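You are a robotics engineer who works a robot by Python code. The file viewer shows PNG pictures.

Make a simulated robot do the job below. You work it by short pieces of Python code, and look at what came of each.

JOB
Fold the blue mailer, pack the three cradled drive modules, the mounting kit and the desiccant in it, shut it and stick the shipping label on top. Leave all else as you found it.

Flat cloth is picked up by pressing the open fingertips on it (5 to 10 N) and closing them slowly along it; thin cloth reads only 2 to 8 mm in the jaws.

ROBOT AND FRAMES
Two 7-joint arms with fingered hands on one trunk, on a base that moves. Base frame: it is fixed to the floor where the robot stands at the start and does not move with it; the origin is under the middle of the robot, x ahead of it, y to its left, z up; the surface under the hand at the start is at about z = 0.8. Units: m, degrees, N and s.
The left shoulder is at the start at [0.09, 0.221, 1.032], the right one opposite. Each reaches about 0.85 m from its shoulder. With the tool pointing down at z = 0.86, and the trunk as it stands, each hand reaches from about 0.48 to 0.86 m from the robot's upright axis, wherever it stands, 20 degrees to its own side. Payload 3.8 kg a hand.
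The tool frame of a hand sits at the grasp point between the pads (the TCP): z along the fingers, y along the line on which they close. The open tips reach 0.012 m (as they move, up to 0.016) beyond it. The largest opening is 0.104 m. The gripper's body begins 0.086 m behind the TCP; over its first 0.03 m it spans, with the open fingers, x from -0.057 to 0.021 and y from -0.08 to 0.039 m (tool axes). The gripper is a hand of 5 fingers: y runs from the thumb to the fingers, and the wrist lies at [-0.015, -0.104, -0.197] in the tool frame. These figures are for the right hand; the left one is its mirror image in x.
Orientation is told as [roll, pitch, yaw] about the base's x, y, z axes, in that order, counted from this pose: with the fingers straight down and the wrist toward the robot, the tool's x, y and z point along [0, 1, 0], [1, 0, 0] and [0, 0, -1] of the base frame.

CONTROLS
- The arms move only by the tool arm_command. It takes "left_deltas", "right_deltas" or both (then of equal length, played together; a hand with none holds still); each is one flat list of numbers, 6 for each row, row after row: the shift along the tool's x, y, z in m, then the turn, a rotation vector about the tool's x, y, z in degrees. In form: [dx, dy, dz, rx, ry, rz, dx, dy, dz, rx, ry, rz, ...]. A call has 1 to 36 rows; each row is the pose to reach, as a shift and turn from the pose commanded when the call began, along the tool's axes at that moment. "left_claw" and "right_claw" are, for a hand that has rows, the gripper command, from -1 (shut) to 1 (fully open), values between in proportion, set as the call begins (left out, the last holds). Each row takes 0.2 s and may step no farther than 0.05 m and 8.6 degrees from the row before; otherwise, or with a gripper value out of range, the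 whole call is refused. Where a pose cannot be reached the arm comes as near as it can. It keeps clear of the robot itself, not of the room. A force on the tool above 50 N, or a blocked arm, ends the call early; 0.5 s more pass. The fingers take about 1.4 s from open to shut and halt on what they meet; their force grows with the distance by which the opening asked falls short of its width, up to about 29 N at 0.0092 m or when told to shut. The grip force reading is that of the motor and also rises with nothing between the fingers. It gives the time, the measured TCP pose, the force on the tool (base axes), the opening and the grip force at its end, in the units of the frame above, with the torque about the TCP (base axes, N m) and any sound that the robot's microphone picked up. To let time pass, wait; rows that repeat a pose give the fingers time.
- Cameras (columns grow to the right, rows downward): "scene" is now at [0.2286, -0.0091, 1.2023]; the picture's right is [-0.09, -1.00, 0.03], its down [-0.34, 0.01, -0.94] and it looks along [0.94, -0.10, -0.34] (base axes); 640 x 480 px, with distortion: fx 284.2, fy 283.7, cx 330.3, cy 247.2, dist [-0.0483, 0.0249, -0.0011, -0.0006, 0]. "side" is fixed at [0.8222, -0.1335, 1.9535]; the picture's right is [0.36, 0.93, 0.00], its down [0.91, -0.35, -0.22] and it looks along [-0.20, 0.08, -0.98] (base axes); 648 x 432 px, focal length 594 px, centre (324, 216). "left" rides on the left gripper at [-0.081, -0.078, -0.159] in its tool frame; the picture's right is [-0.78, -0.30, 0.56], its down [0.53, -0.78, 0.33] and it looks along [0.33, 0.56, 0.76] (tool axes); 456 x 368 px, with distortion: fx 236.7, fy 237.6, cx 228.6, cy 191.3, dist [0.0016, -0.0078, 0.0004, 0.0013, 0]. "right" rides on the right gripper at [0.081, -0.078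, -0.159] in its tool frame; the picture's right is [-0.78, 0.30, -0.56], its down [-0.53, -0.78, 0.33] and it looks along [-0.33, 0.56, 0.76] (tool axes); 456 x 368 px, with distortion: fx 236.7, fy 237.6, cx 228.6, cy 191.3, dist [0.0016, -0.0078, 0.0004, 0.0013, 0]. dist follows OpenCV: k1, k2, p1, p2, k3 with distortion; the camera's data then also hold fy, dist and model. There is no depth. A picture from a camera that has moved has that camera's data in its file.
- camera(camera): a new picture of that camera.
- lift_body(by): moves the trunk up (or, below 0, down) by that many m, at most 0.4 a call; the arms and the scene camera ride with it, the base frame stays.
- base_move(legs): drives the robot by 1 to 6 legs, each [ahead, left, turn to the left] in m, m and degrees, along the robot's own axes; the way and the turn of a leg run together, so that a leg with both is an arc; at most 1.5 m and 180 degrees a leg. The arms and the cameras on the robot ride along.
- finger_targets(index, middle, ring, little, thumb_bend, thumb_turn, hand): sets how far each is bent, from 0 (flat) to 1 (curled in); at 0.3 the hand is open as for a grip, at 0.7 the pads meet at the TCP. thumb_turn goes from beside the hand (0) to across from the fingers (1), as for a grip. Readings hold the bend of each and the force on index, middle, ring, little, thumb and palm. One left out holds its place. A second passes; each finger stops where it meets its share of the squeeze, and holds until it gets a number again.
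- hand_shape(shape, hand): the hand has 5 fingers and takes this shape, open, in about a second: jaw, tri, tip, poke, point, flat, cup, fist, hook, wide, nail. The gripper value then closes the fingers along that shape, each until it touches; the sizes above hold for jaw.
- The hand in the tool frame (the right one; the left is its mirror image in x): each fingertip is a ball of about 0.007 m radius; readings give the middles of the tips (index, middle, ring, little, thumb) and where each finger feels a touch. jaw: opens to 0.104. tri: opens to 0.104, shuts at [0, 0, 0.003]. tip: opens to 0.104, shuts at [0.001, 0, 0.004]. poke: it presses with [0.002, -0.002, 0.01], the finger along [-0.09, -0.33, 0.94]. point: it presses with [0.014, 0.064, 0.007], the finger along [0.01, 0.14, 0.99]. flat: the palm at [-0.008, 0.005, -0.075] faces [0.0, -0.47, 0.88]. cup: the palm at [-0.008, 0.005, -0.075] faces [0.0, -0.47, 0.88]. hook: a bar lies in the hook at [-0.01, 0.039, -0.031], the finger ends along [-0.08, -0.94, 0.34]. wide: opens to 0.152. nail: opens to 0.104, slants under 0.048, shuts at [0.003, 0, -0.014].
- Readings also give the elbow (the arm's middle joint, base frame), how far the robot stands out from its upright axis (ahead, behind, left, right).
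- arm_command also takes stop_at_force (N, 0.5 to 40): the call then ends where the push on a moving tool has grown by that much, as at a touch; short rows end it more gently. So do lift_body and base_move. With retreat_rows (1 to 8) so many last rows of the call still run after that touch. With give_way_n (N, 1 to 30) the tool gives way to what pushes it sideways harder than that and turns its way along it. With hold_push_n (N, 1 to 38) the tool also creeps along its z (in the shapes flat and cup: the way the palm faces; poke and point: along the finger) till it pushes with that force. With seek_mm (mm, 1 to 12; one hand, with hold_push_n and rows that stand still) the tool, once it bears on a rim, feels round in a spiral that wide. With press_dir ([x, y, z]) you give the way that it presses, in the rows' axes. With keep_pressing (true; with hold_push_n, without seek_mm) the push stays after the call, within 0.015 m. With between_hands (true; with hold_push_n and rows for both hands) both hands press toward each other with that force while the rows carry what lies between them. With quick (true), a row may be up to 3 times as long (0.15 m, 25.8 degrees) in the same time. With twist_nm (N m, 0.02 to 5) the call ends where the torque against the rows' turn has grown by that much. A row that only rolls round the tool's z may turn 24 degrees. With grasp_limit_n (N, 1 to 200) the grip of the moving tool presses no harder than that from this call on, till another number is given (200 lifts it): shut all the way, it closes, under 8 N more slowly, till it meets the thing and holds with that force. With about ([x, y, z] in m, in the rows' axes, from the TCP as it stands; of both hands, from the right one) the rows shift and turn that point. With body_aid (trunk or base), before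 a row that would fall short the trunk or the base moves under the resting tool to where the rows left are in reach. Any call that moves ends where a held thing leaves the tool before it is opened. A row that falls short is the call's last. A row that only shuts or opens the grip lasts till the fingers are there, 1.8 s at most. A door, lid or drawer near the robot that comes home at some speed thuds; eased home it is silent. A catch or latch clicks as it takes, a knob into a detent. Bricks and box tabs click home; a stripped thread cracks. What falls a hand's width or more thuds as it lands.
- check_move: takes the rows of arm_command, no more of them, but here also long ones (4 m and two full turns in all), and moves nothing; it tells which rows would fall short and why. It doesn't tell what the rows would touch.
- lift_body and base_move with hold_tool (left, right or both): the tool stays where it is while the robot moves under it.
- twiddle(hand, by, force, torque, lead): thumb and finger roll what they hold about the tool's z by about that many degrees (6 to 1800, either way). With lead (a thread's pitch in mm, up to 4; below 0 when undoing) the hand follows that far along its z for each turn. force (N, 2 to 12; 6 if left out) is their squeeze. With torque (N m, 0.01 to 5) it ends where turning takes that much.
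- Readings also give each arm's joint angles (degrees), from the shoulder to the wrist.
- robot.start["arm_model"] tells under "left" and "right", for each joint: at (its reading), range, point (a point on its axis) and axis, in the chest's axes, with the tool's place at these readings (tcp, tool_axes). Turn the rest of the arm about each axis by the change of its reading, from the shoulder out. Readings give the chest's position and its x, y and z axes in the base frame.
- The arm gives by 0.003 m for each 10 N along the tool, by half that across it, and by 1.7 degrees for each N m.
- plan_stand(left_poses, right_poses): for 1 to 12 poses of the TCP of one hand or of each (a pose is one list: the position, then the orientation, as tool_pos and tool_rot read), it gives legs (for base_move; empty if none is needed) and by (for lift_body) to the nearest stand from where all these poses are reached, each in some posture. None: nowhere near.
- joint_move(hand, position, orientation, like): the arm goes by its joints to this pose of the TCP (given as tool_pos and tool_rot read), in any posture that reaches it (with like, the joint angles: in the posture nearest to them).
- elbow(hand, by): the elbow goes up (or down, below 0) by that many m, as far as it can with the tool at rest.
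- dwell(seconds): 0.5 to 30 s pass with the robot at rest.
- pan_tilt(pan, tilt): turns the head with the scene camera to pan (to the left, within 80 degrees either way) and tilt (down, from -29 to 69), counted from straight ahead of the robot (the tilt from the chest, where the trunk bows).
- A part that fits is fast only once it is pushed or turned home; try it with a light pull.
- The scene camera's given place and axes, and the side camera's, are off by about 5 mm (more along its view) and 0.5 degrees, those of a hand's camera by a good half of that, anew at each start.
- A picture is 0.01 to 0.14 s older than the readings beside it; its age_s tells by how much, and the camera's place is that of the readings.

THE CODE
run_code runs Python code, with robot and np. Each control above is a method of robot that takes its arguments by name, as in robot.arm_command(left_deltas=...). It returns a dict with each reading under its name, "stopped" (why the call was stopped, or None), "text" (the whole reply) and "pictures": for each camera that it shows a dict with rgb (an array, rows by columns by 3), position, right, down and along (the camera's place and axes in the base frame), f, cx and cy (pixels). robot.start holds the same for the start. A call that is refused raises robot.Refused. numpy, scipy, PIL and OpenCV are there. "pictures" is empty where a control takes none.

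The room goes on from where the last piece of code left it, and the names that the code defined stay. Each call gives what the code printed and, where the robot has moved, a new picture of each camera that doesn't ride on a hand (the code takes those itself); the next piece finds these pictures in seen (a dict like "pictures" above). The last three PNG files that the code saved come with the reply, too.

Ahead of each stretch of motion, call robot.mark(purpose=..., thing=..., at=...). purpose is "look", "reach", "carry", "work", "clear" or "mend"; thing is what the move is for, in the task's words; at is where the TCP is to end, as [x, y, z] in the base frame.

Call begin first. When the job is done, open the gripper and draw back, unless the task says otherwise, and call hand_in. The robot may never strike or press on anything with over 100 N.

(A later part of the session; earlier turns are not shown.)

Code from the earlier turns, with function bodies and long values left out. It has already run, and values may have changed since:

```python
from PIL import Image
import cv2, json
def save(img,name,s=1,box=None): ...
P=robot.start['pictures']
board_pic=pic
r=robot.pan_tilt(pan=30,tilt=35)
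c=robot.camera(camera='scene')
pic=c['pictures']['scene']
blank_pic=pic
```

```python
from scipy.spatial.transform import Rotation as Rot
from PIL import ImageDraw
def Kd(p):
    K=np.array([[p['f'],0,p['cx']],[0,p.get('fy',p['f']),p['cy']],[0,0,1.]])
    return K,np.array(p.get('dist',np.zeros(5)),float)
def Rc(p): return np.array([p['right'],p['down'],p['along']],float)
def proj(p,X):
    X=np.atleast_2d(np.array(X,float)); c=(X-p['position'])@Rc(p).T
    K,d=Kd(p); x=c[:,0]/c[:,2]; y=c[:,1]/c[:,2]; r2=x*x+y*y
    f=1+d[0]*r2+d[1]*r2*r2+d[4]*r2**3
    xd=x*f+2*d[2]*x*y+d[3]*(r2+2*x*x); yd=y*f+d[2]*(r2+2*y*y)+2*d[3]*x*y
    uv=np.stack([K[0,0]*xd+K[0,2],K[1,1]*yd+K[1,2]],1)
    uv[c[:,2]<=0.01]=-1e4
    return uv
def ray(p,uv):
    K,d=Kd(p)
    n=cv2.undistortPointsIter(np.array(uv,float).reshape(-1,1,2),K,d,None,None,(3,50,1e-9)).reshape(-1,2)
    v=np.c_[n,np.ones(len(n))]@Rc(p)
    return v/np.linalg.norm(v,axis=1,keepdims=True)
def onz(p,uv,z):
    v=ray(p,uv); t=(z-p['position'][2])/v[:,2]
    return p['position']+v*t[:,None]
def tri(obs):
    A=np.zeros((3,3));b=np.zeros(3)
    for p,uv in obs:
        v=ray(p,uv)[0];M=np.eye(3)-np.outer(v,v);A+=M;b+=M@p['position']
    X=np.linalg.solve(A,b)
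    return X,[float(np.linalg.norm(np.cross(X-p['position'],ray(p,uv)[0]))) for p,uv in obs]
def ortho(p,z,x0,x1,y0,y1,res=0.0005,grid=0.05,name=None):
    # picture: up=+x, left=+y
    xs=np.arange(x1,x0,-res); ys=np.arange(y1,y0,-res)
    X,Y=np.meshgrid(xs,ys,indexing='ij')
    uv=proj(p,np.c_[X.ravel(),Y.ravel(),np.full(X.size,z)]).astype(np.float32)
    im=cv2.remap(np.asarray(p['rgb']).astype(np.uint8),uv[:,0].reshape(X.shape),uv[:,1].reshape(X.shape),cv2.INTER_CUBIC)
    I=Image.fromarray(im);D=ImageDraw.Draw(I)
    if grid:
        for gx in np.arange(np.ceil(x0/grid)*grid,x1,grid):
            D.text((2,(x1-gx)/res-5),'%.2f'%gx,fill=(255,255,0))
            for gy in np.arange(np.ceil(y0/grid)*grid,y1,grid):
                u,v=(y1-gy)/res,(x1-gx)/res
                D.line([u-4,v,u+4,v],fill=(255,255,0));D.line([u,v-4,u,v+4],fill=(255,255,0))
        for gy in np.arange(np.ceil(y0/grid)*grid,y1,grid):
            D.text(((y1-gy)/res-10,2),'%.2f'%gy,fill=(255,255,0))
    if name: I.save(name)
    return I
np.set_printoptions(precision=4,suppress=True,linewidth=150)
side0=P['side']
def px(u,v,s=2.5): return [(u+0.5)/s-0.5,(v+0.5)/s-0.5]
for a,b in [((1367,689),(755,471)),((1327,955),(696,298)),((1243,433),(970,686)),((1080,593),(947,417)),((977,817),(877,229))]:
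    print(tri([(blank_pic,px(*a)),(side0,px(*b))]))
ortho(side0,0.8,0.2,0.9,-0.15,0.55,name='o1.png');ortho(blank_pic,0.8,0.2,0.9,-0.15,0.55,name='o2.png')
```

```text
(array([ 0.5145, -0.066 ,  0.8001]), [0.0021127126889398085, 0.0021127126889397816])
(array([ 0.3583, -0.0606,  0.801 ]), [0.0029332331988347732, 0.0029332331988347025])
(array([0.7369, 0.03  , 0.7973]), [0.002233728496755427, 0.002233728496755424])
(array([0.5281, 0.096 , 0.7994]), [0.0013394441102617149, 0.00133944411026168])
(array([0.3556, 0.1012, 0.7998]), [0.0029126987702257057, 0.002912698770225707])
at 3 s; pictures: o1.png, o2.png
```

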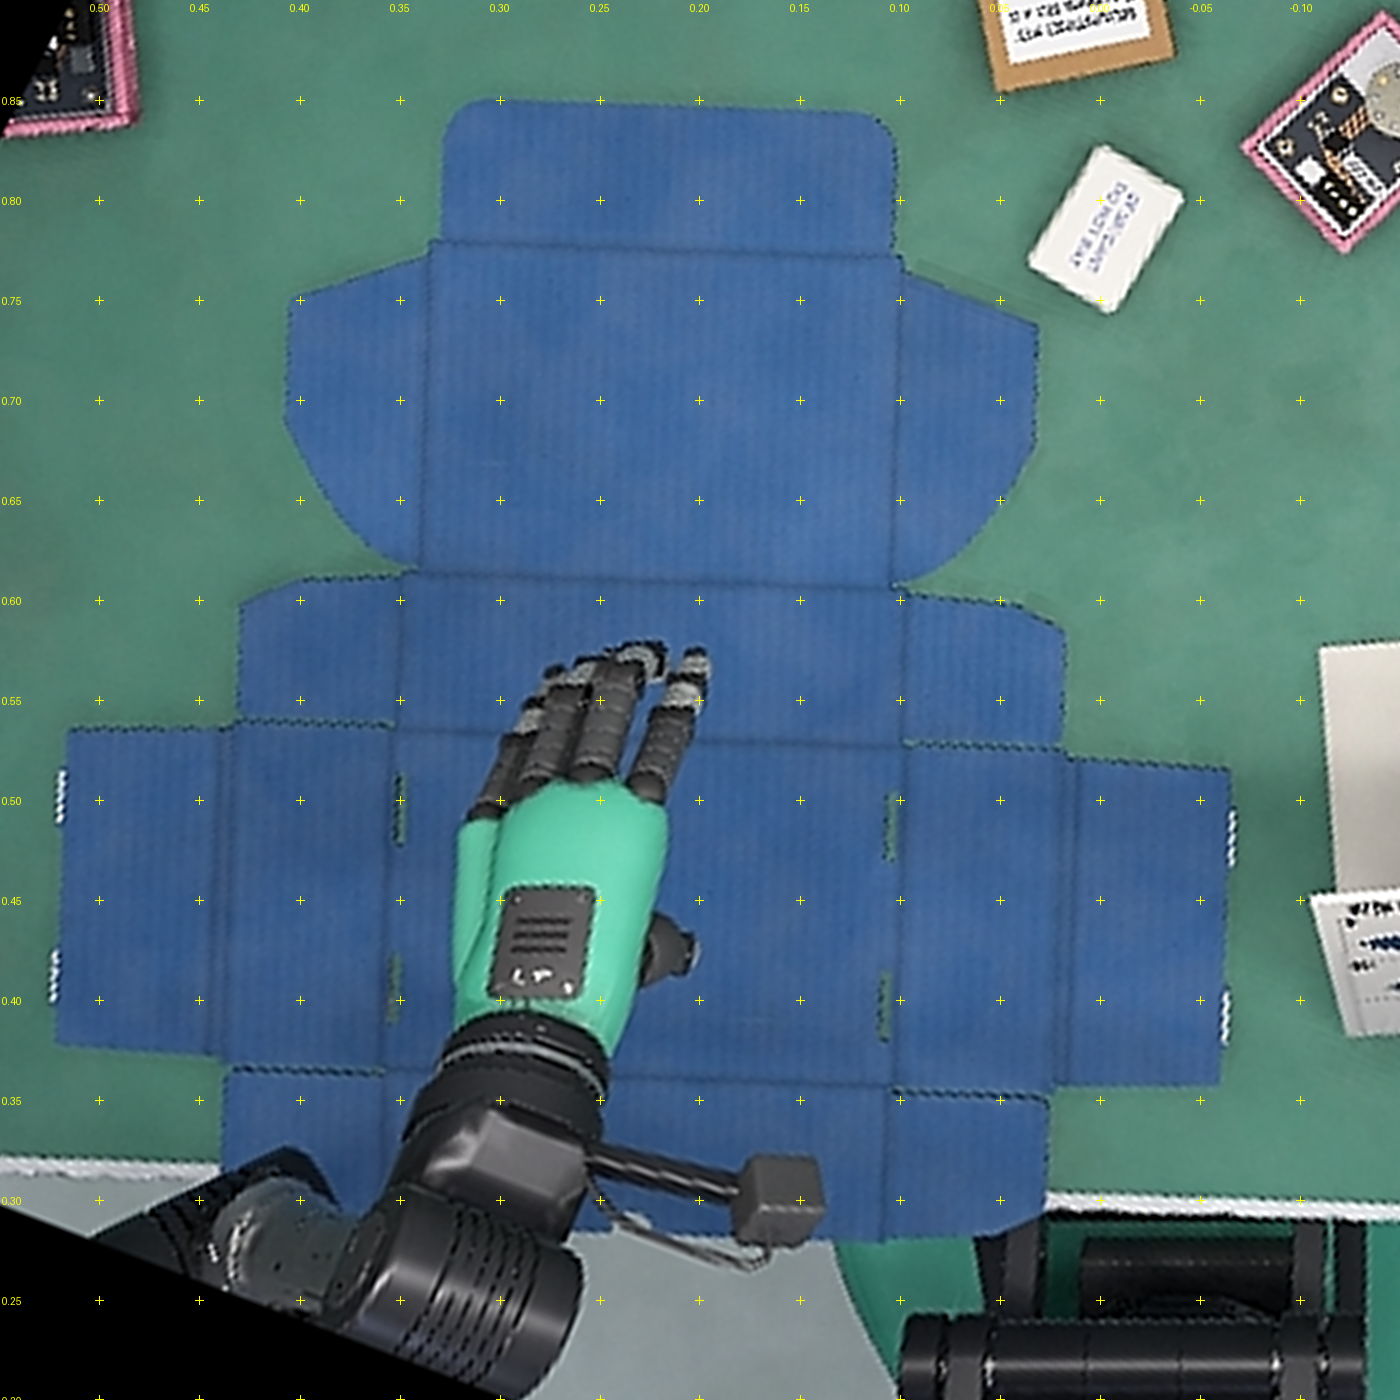

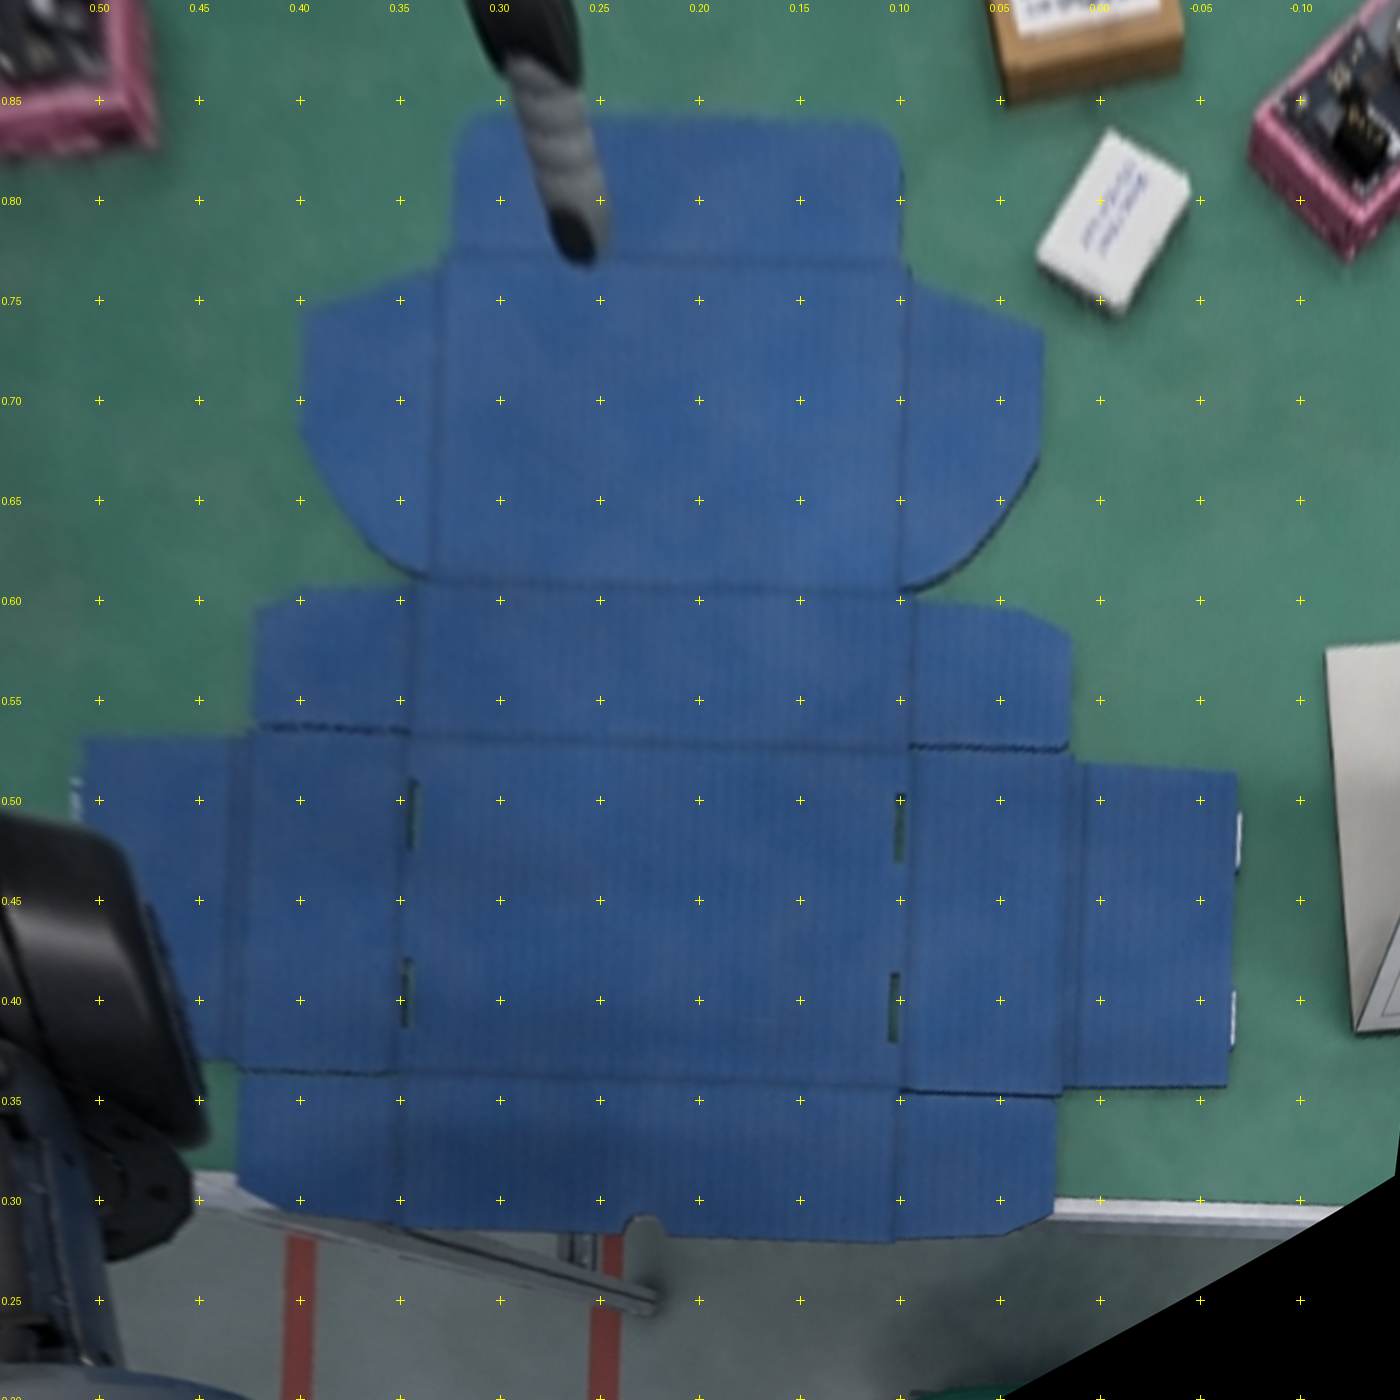

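```python
R0=np.array([[0,1,0],[1,0,0],[0,0,-1.]]).T
def rpy2R(rpy): return Rot.from_euler('xyz',rpy,degrees=True).as_matrix()@R0
def R2rpy(R): return Rot.from_matrix(R@R0.T).as_euler('xyz',degrees=True)
S=dict(r)
def pose(h,s=None):
    s=s or S
    return np.array(s[h+'_tool_pos'],float),rpy2R(s[h+'_tool_rot'])
# board corners
print('board TL',tri([(board_pic,px(301,333)),(side0,px(680,416))]))
print('board BL',tri([(board_pic,px(533,962)),(side0,px(631,352))]))
print('board BR',onz(board_pic,px(989,663),0.8))
print('board TL2',tri([(P['scene'],[389,275]),(side0,px(680,416))]))
print('TR',onz(side0,px(36,703),1.05))
print('plate',onz(side0,[px(727,562),px(226,789)],0.802))
ortho(side0,0.8,0.25,1.05,-0.75,0.65,res=0.001,name='o1.png')
def ortho_plane(p,O,A,B,a0,a1,b0,b1,res=0.0003,grid=0.02):
    # A to the right, B up
    As=np.arange(a0,a1,res);Bs=np.arange(b1,b0,-res)
    b,a=np.meshgrid(Bs,As,indexing='ij')
    X=O+a.reshape(-1,1)*A+b.reshape(-1,1)*B
    uv=proj(p,X).astype(np.float32)
    im=cv2.remap(np.asarray(p['rgb']).astype(np.uint8),uv[:,0].reshape(a.shape),uv[:,1].reshape(a.shape),cv2.INTER_CUBIC)
    I=Image.fromarray(im);D=ImageDraw.Draw(I)
    if grid:
      for ga in np.arange(np.ceil(a0/grid)*grid,a1,grid):
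        D.text(((ga-a0)/res-10,2),'%.2f'%ga,fill=(255,255,0))
        for gb in np.arange(np.ceil(b0/grid)*grid,b1,grid):
            u,v=(ga-a0)/res,(b1-gb)/res
            D.line([u-3,v,u+3,v],fill=(255,255,0));D.line([u,v-3,u,v+3],fill=(255,255,0))
      for gb in np.arange(np.ceil(b0/grid)*grid,b1,grid): D.text((2,(b1-gb)/res-5),'%.2f'%gb,fill=(255,255,0))
    return I
p_,R_=pose('right')
ortho_plane(board_pic,p_+R_[:,0]*0.005,R_[:,1],-R_[:,2],-0.2,0.1,-0.03,0.27).save('h1.png')
ortho_plane(P['right'],p_+R_[:,0]*0.005,R_[:,1],-R_[:,2],-0.12,0.1,-0.03,0.16,res=0.0002).save('h2.png')
```

```text
board TL (array([ 0.5341, -0.1096,  1.0596]), [0.001595131245577089, 0.0015951312455771127])
board BL (array([ 0.3824, -0.1215,  0.7937]), [0.002118915949157044, 0.002118915949157029])
board BR [[ 0.4095 -0.5355  0.8   ]]
board TL2 (array([ 0.5328, -0.1119,  1.0572]), [0.0008212424800148406, 0.0008212424800147972])
TR [[ 0.5622 -0.5391  1.05  ]]
plate [[ 0.5776 -0.111   0.802 ]
 [ 0.607  -0.531   0.802 ]]
at 3 s; pictures: o1.png, h1.png, h2.png
```

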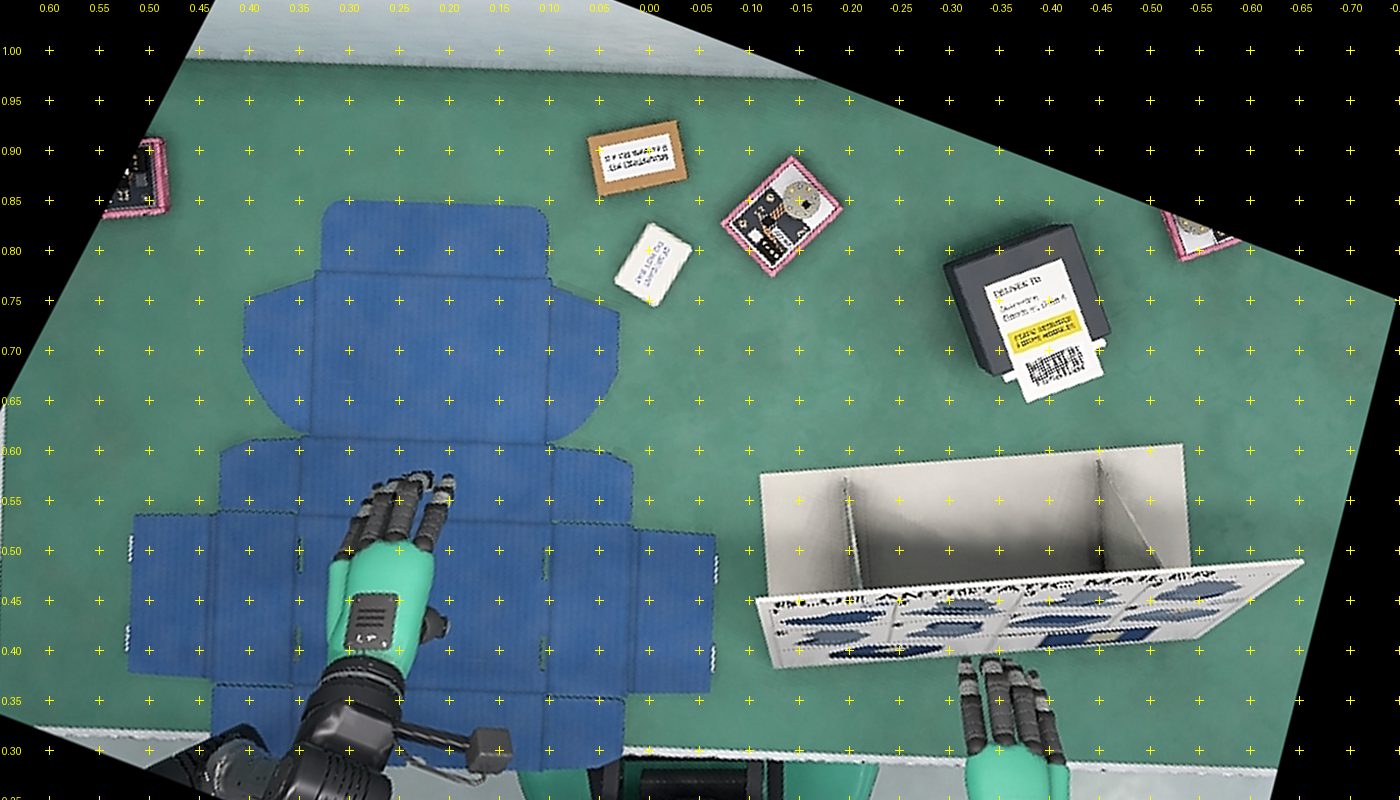

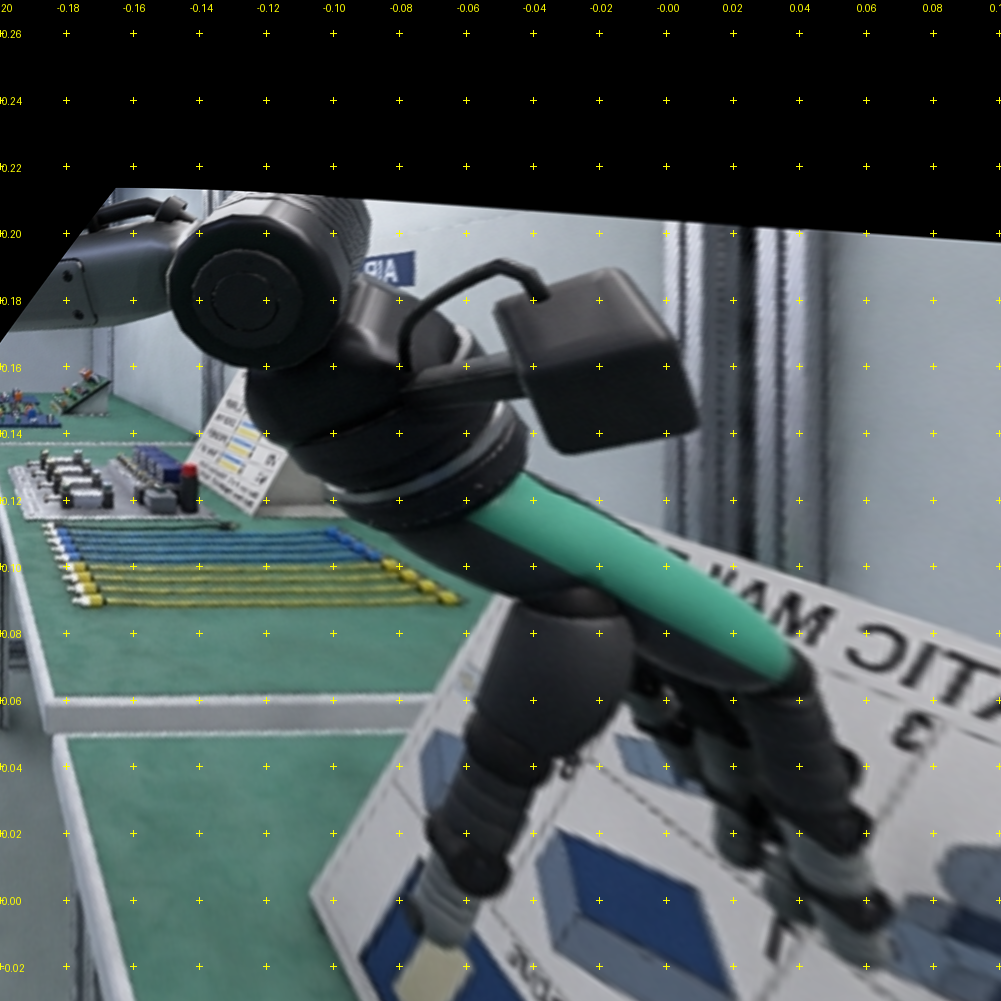

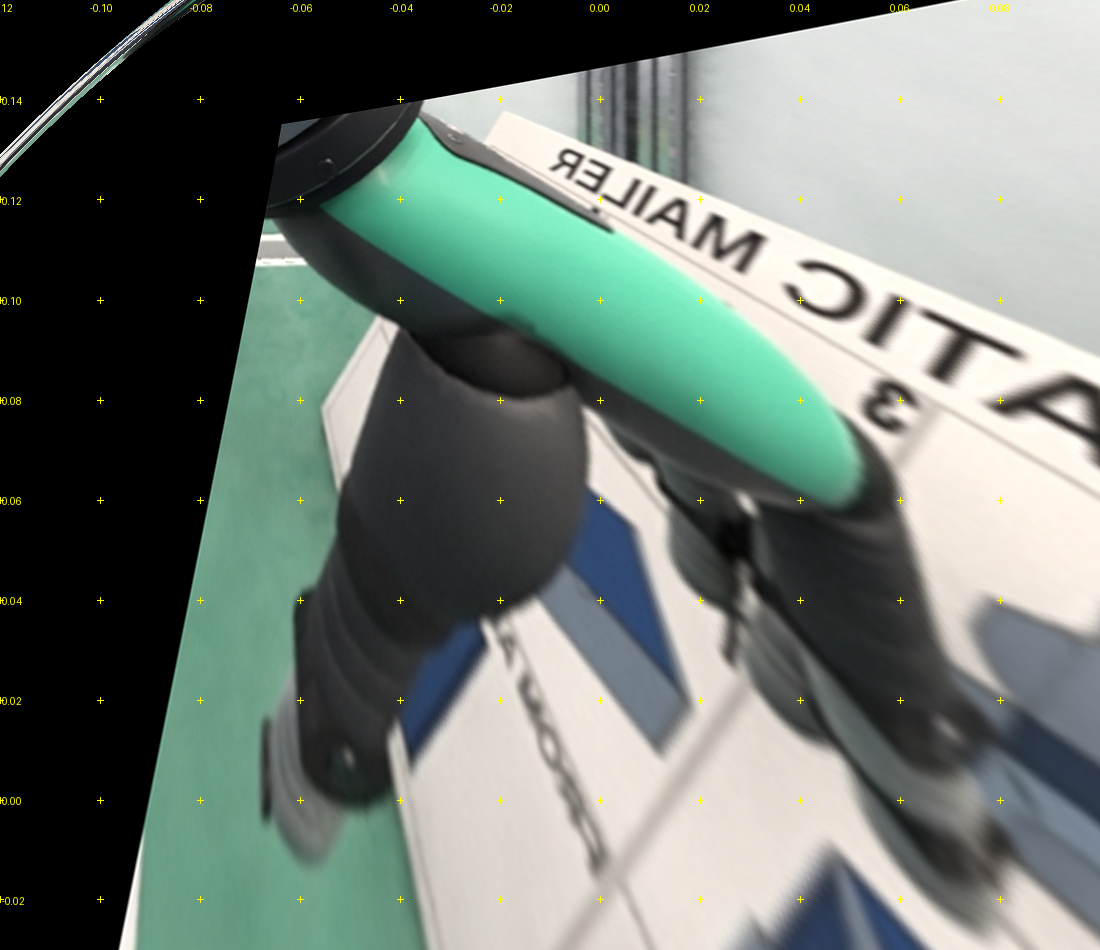

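```python
from scipy.optimize import least_squares
AM=robot.start['arm_model']
def rod(a,t):
    K=np.array([[0,-a[2],a[1]],[a[2],0,-a[0]],[-a[1],a[0],0]]);return np.eye(3)+np.sin(t)*K+(1-np.cos(t))*K@K
AMn={h:dict(at=np.array(AM[h]['at']),pt=np.array(AM[h]['point']),ax=np.array([np.array(a)/np.linalg.norm(a) for a in AM[h]['axis']]),tcp=np.array(AM[h]['tcp']),R=np.array(AM[h]['tool_axes']).T,rg=np.array(AM[h]['range'])) for h in AM}
def fk(h,q,chest):
    m=AMn[h];R=chest[1].copy();t=chest[0].copy();pts=[];axs=[]
    for i in range(7):
        pts.append(R@m['pt'][i]+t);axs.append(R@m['ax'][i])
        Ri=rod(m['ax'][i],np.radians(q[i]-m['at'][i]))
        t=t+R@(m['pt'][i]-Ri@m['pt'][i]);R=R@Ri
    return R@m['tcp']+t,R@m['R'],np.array(pts),np.array(axs)
def chest_of(s=None):
    s=s or S
    return np.array(s['chest position'],float),np.array(s['chest axes'],float).T
def ik(h,p,R,chest,q0,it=60):
    m=AMn[h];q=np.array(q0,float);lo,hi=m['rg'][:,0]+1,m['rg'][:,1]-1
    for k in range(it):
        pp,RR,pts,axs=fk(h,q,chest)
        e=np.r_[p-pp,0.2*Rot.from_matrix(R@RR.T).as_rotvec()]
        if np.linalg.norm(e)<2e-4:break
        J=np.r_[np.cross(axs,pp-pts).T,0.2*axs.T]
        for _ in range(3):
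            dq=np.degrees(J.T@np.linalg.solve(J@J.T+2e-4*np.eye(6),e))
            bad=((q<=lo)&(dq<0))|((q>=hi)&(dq>0))
            if not bad.any():break
            J[:,bad]=0
        dq*=min(1,20/ (np.abs(dq).max()+1e-9))
        q=np.clip(q+dq,lo,hi)
    return q,np.linalg.norm(e)
def margin(h,q): m=AMn[h]['rg'];return np.minimum(q-m[:,0],m[:,1]-q)
print(fk('left',S['left_joint angles'],chest_of())[0], fk('right',S['right_joint angles'],chest_of())[2])
def chest_guess(x,y,dz,pitch): 
    return np.array([x+0.053*pitch/16.4,y,1.044+dz]),Rot.from_euler('y',pitch,degrees=True).as_matrix()
seeds=[[40,60,-30,100,60,-50,40],[20,40,-50,100,30,-30,0],[57,100,-10,130,100,-65,41],[60,30,-30,100,40,-100,40]]
tests=[('right',[0.31,0.17,0.80],[0,-20,20]),('right',[0.38,0.17,0.87],[0,0,20]),('right',[0.38,-0.04,0.8],[0,-15,45]),('right',[0.44,0.10,0.84],[0,0,90]),('right',[0.44,0.1,0.97],[0,0,80]),('right',[0.56,0.02,0.8],[0,0,60]),
('left',[0.47,0.28,0.81],[0,0,-60]),('left',[0.57,0.42,0.8],[0,-15,-70]),('left',[0.44,0.51,0.8],[0,-15,-80]),('left',[0.44,0.35,0.84],[0,0,-90]),('left',[0.44,0.35,0.97],[0,0,-90])]
for st in [(-0.08,0.227,0.0,16.4),(-0.08,0.227,0.12,5),(-0.08,0.227,0.2,0),(-0.03,0.227,0.2,0)]:
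    print(st)
    for h,p,rp in tests:
        best=None
        for s0 in seeds:
            q,e=ik(h,np.array(p),rpy2R(rp),chest_guess(*st),s0)
            sc=(e<1e-3,margin(h,q).min() if e<1e-3 else -e)
            if best is None or sc>best[0]:best=(sc,q)
        print('  ',h,p,rp,best[0],best[1].round())
```

```text
[0.5544 0.1536 0.9911] [[ 0.0913 -0.1522  1.033 ]
 [ 0.0913 -0.2213  1.033 ]
 [ 0.0641 -0.2985  1.064 ]
 [ 0.0258 -0.4815  1.1519]
 [ 0.1219 -0.4376  1.1788]
 [ 0.2992 -0.3034  1.1967]
 [ 0.3323 -0.3033  1.1527]]
(-0.08, 0.227, 0.0, 16.4)
   right [0.31, 0.17, 0.8] [0, -20, 20] (np.False_, np.float64(-0.05496121582105009)) [ 38.  32. -51. 143.   3. -92.  44.]
   right [0.38, 0.17, 0.87] [0, 0, 20] (np.True_, np.float64(10.444314781030783)) [  68.   37.  -46.  134.   46. -101.   49.]
   right [0.38, -0.04, 0.8] [0, -15, 45] (np.True_, np.float64(15.676775696462357)) [ 68. 101. -68. 128. 115. -25. -37.]
   right [0.44, 0.1, 0.84] [0, 0, 90] (np.True_, np.float64(31.318484457524733)) [ 74.  47. -48. 100.  98. -84. -45.]
   right [0.44, 0.1, 0.97] [0, 0, 80] (np.True_, np.float64(19.682506015142337)) [ 85.  42. -39. 100.  97. -95. -26.]
   right [0.56, 0.02, 0.8] [0, 0, 60] (np.True_, np.float64(41.00173957490938)) [ 75.  44. -47.  79.  85. -74. -37.]
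   left [0.47, 0.28, 0.81] [0, 0, -60] (np.True_, np.float64(39.225229657360885)) [ 69.  37. -49. 105.  69. -75.  -8.]
   left [0.57, 0.42, 0.8] [0, -15, -70] (np.True_, np.float64(46.76378044813241)) [ 74.  44. -48.  71. 105. -68. -59.]
   left [0.44, 0.51, 0.8] [0, -15, -80] (np.True_, np.float64(40.149492330437894)) [ 56.  70. -40.  92. 124. -72. -73.]
   left [0.44, 0.35, 0.84] [0, 0, -90] (np.True_, np.float64(31.39137201092484)) [ 75.  46. -48. 100.  97. -84. -44.]
   left [0.44, 0.35, 0.97] [0, 0, -90] (np.True_, np.float64(17.262028804643933)) [ 88.  40. -42.  95. 102. -98. -36.]
(-0.08, 0.227, 0.12, 5)
   right [0.31, 0.17, 0.8] [0, -20, 20] (np.True_, np.float64(9.296540348028003)) [ 20.  52. -65. 135. -16. -59.  66.]
   right [0.38, 0.17, 0.87] [0, 0, 20] (np.True_, np.float64(19.966360780877565)) [ 35.  34. -46. 124.  26. -85.  38.]
   right [0.38, -0.04, 0.8] [0, -15, 45] (np.True_, np.float64(32.84023017180377)) [ -8.  66.  -8. 111.  91. -35. -41.]
   right [0.44, 0.1, 0.84] [0, 0, 90] (np.True_, np.float64(45.437963196508264)) [ 62.  44. -63.  86.  98. -70. -59.]
   right [0.44, 0.1, 0.97] [0, 0, 80] (np.True_, np.float64(36.20767953471298)) [ 67.  46. -52.  96.  95. -79. -38.]
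   right [0.56, 0.02, 0.8] [0, 0, 60] (np.True_, np.float64(54.16081818028874)) [ 63.  35. -59.  56.  92. -60. -54.]
   left [0.47, 0.28, 0.81] [0, 0, -60] (np.True_, np.float64(55.31762187924916)) [ 52.  33. -57.  89.  67. -59. -19.]
   left [0.57, 0.42, 0.8] [0, -15, -70] (np.True_, np.float64(38.50563784124628)) [ 62.  29. -50.  41. 107. -66. -82.]
   left [0.44, 0.51, 0.8] [0, -15, -80] (np.True_, np.float64(40.85883065007508)) [ 48.  57. -54.  71. 123. -68. -89.]
   left [0.44, 0.35, 0.84] [0, 0, -90] (np.True_, np.float64(45.5740488310652)) [ 62.  43. -63.  86.  97. -69. -59.]
   left [0.44, 0.35, 0.97] [0, 0, -90] (np.True_, np.float64(32.43751831205286)) [ 70.  43. -55.  90. 100. -83. -49.]
(-0.08, 0.227, 0.2, 0)
   right [0.31, 0.17, 0.8] [0, -20, 20] (np.True_, np.float64(25.25952127081173)) [ 22.  49. -77. 119. -25. -51.  80.]
   right [0.38, 0.17, 0.87] [0, 0, 20] (np.True_, np.float64(30.20312517359605)) [ 17.  26. -40. 114.  15. -75.  27.]
   right [0.38, -0.04, 0.8] [0, -15, 45] (np.True_, np.float64(47.71873237969484)) [ -0.  59. -25.  96.  97. -30. -55.]
   right [0.44, 0.1, 0.84] [0, 0, 90] (np.True_, np.float64(52.44676526530558)) [ 55.  38. -70.  72. 100. -63. -70.]
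   right [0.44, 0.1, 0.97] [0, 0, 80] (np.True_, np.float64(45.69741007895081)) [ 59.  45. -60.  89.  94. -69. -46.]
   right [0.56, 0.02, 0.8] [0, 0, 60] (np.True_, np.float64(22.614867910846762)) [ 59.  19. -56.  25.  95. -57. -75.]
   left [0.47, 0.28, 0.81] [0, 0, -60] (np.True_, np.float64(51.79840287908527)) [ 48.  29. -66.  74.  72. -47. -28.]
   left [0.57, 0.42, 0.8] [0, -15, -70] (np.False_, np.float64(-0.025038444755699288)) [  60.   12.  -35.    7.   96.  -66. -103.]
   left [0.44, 0.51, 0.8] [0, -15, -80] (np.True_, np.float64(40.18489066950205)) [  44.   45.  -58.   50.  124.  -69. -102.]
   left [0.44, 0.35, 0.84] [0, 0, -90] (np.True_, np.float64(52.62997033011572)) [ 55.  37. -70.  72. 100. -62. -70.]
   left [0.44, 0.35, 0.97] [0, 0, -90] (np.True_, np.float64(41.09318089919218)) [ 62.  42. -63.  84.  99. -74. -57.]
(-0.03, 0.227, 0.2, 0)
   right [0.31, 0.17, 0.8] [0, -20, 20] (np.True_, np.float64(19.728595537771426)) [-11.  42. -50. 124. -32. -45.  62.]
   right [0.38, 0.17, 0.87] [0, 0, 20] (np.True_, np.float64(20.796481695074107)) [ 19.  37. -51. 123.  15. -74.  41.]
   right [0.38, -0.04, 0.8] [0, -15, 45] (np.True_, np.float64(38.83059335442289)) [-12.  67. -23. 105. 104. -21. -58.]
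   right [0.44, 0.1, 0.84] [0, 0, 90] (np.True_, np.float64(56.487776875173964)) [ 51.  46. -71.  87.  98. -59. -64.]
   right [0.44, 0.1, 0.97] [0, 0, 80] (np.True_, np.float64(41.19961521953982)) [ 46.  48. -48. 103.  88. -73. -40.]
   right [0.56, 0.02, 0.8] [0, 0, 60] (np.True_, np.float64(54.85349195094183)) [ 50.  36. -61.  57.  93. -51. -58.]
   left [0.47, 0.28, 0.81] [0, 0, -60] (np.True_, np.float64(56.1724876254589)) [ 39.  34. -61.  88.  62. -49. -20.]
   left [0.57, 0.42, 0.8] [0, -15, -70] (np.True_, np.float64(36.531864997273225)) [ 51.  29. -59.  39. 118. -58. -92.]
   left [0.44, 0.51, 0.8] [0, -15, -80] (np.True_, np.float64(44.36509637992586)) [ 24.  48. -33.  68. 109. -71. -94.]
   left [0.44, 0.35, 0.84] [0, 0, -90] (np.True_, np.float64(56.58895351197751)) [ 51.  45. -71.  87.  97. -58. -63.]
   left [0.44, 0.35, 0.97] [0, 0, -90] (np.True_, np.float64(43.95023509807022)) [ 58.  50. -61.  98.  98. -71. -51.]
at 3 s; pictures: none, as the robot has not moved
```

```python
from scipy.spatial.transform import Slerp
def upd(r):
    global S
    for k,v in r.items():
        if k not in('pictures',): S[k]=v
    return r
def brief(r,hs=('left','right'),extra=False):
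    print('t',r.get('clock'),'stopped:',r.get('stopped'))
    known=('clock','left_','right_','trunk travel','robot x','stands out','chest ','head pan')
    for l in r['text'].split('\n'):
        if not l.startswith(known): print('  >',l)
    for h in hs:
        print(' ',h,r[h+'_tool_pos'],r[h+'_tool_rot'],'F',r[h+'_contact_force'],'T',r[h+'_ft_torque'],'op',r[h+'_opening'],'g',r[h+'_grip_force'],'ff',r[h+'_finger forces'],'q',r[h+'_joint angles'])
        if extra: print('    bend',r[h+'_bend'],'tips',r[h+'_fingertips'])
def asR(o): 
    o=np.array(o,float); return o if o.shape==(3,3) else rpy2R(o)
def densify(h,wps,step=0.04,ang=7.5,start=None):
    # wps: list of (pos, rot[, step]); returns dense absolute poses
    p0,Ra=start if start is not None else pose(h); out=[]
    for w in wps:
        p1=np.array(w[0],float);Rb=asR(w[1]) if w[1] is not None else Ra
        st=w[2] if len(w)>2 else step
        rv=Rot.from_matrix(Ra.T@Rb).as_rotvec()
        n=max(1,int(np.ceil(max(np.linalg.norm(p1-p0)/st,np.degrees(np.linalg.norm(rv))/ang)-1e-6)))
        for i in range(1,n+1): out.append((p0+(p1-p0)*i/n,Ra@Rot.from_rotvec(rv*i/n).as_matrix()))
        p0,Ra=p1,Rb
    return out
def flow(h,wps,step=0.04,ang=7.5,start=None):
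    # smooth curve through the waypoints, evenly timed, easing at the end
    from scipy.interpolate import PchipInterpolator
    p0,Ra=start if start is not None else pose(h)
    Ps=[p0];Rs=[Ra]
    for w in wps: Ps.append(np.array(w[0],float));Rs.append(asR(w[1]) if w[1] is not None else Rs[-1])
    d=[max(np.linalg.norm(Ps[i+1]-Ps[i])/step,np.degrees(Rot.from_matrix(Rs[i].T@Rs[i+1]).magnitude())/ang,1e-3) for i in range(len(wps))]
    t=np.r_[0,np.cumsum(d)]
    f=PchipInterpolator(t,np.array(Ps)) if len(t)>2 else (lambda x:np.array([np.interp(x,t,np.array(Ps)[:,k]) for k in range(3)]).T)
    sl=Slerp(t,Rot.from_matrix(np.array(Rs)))
    tt=np.linspace(0,t[-1],400);pp=f(tt);rr=sl(tt)
    c=np.r_[0,np.cumsum(np.maximum(np.linalg.norm(np.diff(pp,axis=0),axis=1)/step,np.degrees((rr[:-1].inv()*rr[1:]).magnitude())/ang)+1e-9)]
    n=max(1,int(np.ceil(c[-1]-1e-3)));ts=np.clip(np.interp(np.arange(1,n+1)/n*c[-1],c,tt),0,t[-1])
    return list(zip(f(ts),sl(ts).as_matrix()))
def rows_of(h,path,start=None):
    p0,Ra=start if start is not None else pose(h);o=[]
    for p,R in path: o+=list(Ra.T@(p-p0))+list(np.degrees(Rot.from_matrix(Ra.T@R).as_rotvec()))
    return [float(round(x,5)) for x in o]
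def stretch(h,path,n):
    if len(path)==n: return path
    full=[pose(h)]+list(path);t=np.arange(len(full));ts=np.arange(1,n+1)/n*(len(full)-1)
    Pp=np.array([f[0] for f in full]);sl=Slerp(t,Rot.from_matrix(np.array([f[1] for f in full])))
    return list(zip(np.array([np.interp(ts,t,Pp[:,k]) for k in range(3)]).T,sl(np.clip(ts,0,t[-1])).as_matrix()))
def mk(left,right):
    n=max(len(left or []),len(right or []));a={}
    if left: a['left_deltas']=rows_of('left',stretch('left',left,n))
    if right: a['right_deltas']=rows_of('right',stretch('right',right,n))
    return a,n
def run(left=None,right=None,quiet=False,extra=False,**kw):
    a,n=mk(left,right)
    assert n<=36,n
    r=upd(robot.arm_command(**a,**kw))
    if not quiet: brief(r,[h for h,x in(('left',left),('right',right)) if x],extra)
    return r
def check(left=None,right=None):
    a,n=mk(left,right)
    r=robot.check_move(**a);print(n,'rows:',r['text'][:600]);return r
def cam(name):
    r=robot.camera(camera=name);return r['pictures'][name]
def mark(purpose,thing,at): robot.mark(purpose=purpose,thing=thing,at=[float(round(x,4)) for x in at])
mark('reach','blue mailer',[0.49,0.38,0.99])
r=upd(robot.base_move(legs=[[-0.06,0.227,0]]));brief(r)
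r=upd(robot.lift_body(by=0.15,hold_tool='both'));brief(r)
r=upd(robot.pan_tilt(pan=0,tilt=50));print(r['text'])
```

```text
t 5.5 stopped: None
  left [0.4946, 0.3791, 0.9896] [-0.1, -0.1, -0.1] F [0.1, -0.1, 0.1] T [-0.03, -0.03, 0.02] op 0.1037 g 0.1 ff [0.1, 0.1, 0.0, 0.0, 0.0, 0.0] q [81.8, 32.3, -32.3, 112.6, 46.1, -115.1, 43.5]
  right [0.3419, -0.0638, 0.9994] [0.0, -0.1, -0.1] F [0.2, -0.1, 0.1] T [0.0, -0.01, 0.0] op 0.1037 g 0.0 ff [0.0, 0.0, 0.0, 0.0, 0.0, 0.0] q [57.5, 118.1, -10.9, 138.5, 105.3, -65.5, 41.4]
t 8.4 stopped: None
  left [0.4947, 0.3765, 0.9891] [0.0, 0.0, -0.1] F [-1.4, 0.3, -0.9] T [0.0, 0.0, -0.02] op 0.1037 g 0.1 ff [0.0, 0.0, 0.0, 0.0, 0.0, 0.1] q [54.4, 37.5, -42.4, 107.1, 35.7, -89.8, 43.6]
  right [0.3429, -0.0641, 0.9966] [0.1, 0.1, -0.2] F [-0.4, -1.1, -0.6] T [0.02, 0.0, 0.0] op 0.1034 g 0.0 ff [0.1, 0.0, 0.0, 0.0, 0.0, 0.0] q [22.9, 100.6, -21.6, 138.8, 63.5, -56.2, 56.7]
clock: 9.7
left_tool_pos: [0.4944, 0.3779, 0.9903]
left_tool_rot: [0.0, 0.0, -0.2]
left_contact_force: [0.6, 0.5, 0.9]
left_ft_torque: [0.01, 0.03, 0.02]
left_opening: 0.1037
left_grip_force: 0.1
left_shape: jaw
left_bend: [0.3, 0.3, 0.3, 0.3, 0.3, 0.97]
left_finger forces: [0.0, 0.1, 0.0, 0.1, 0.0, 0.0]
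left_fingertips: [[-0.006, 0.0579, 0.0034], [0.0113, 0.0596, 0.0043], [0.0283, 0.0599, -0.0003], [0.0433, 0.0572, -0.0183], [0.0, -0.0591, 0.0022]]
left_joint angles: [54.5, 37.5, -42.3, 107.1, 35.7, -89.9, 43.6]
left_elbow: [0.1774, 0.6088, 1.0588]
right_tool_pos: [0.3442, -0.0647, 0.9984]
right_tool_rot: [0.1, 0.0, -0.2]
right_contact_force: [-0.3, 0.1, -1.0]
right_ft_torque: [-0.02, -0.02, 0.01]
right_opening: 0.1034
right_grip_force: 0.1
right_shape: jaw
right_bend: [0.3, 0.3, 0.3, 0.3, 0.3, 0.97]
right_finger forces: [0.0, 0.0, 0.0, 0.1, 0.0, 0.0]
right_fingertips: [[0.0065, 0.0576, 0.0027], [-0.0114, 0.0593, 0.0043], [-0.0283, 0.0591, -0.0005], [-0.0435, 0.0568, -0.0189], [0.0007, -0.0589, 0.0021]]
right_joint angles: [23.1, 100.8, -21.5, 138.8, 63.7, -56.1, 56.7]
right_elbow: [-0.0144, -0.2863, 1.2481]
trunk travel left (down, up): [-0.275, 0.181]
robot x, y, heading: [-0.0617, 0.2243, -0.1]
stands out: [0.63, 0.369, 0.462, 0.584]
chest position: [-0.0644, 0.2248, 1.2027]
chest axes: [[0.996, -0.0029, -0.0889], [0.0029, 1.0, 0.0], [0.0889, -0.0003, 0.996]]
head pan, tilt: [0.1, 50.0]
at 10 s; pictures: scene, side
```

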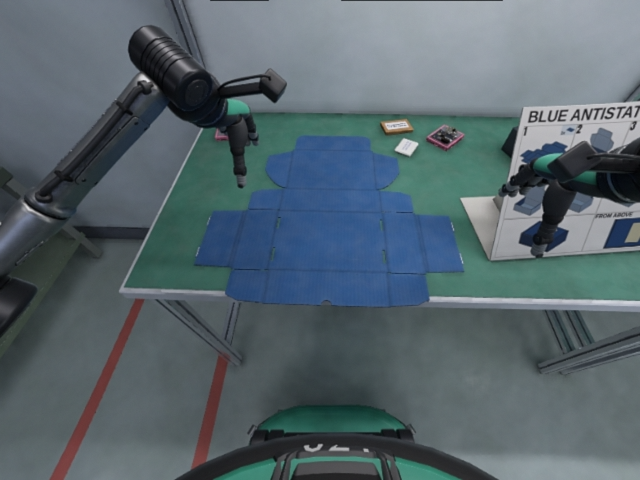

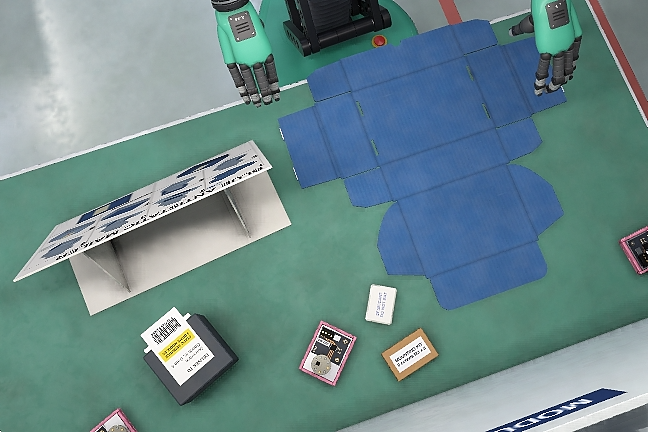

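```python
A1={n:cam(n) for n in('scene','side','left','right')}
A1S=dict(S)
ortho(A1['scene'],0.801,0.25,0.9,-0.15,0.55,name='o1.png')
ortho(A1['left'],0.801,0.25,0.9,-0.15,0.55,name='o2.png')
ortho(A1['right'],0.801,0.25,0.9,-0.15,0.55,name='o3.png')
```

```text
at 10 s; pictures: o1.png, o2.png, o3.png
```

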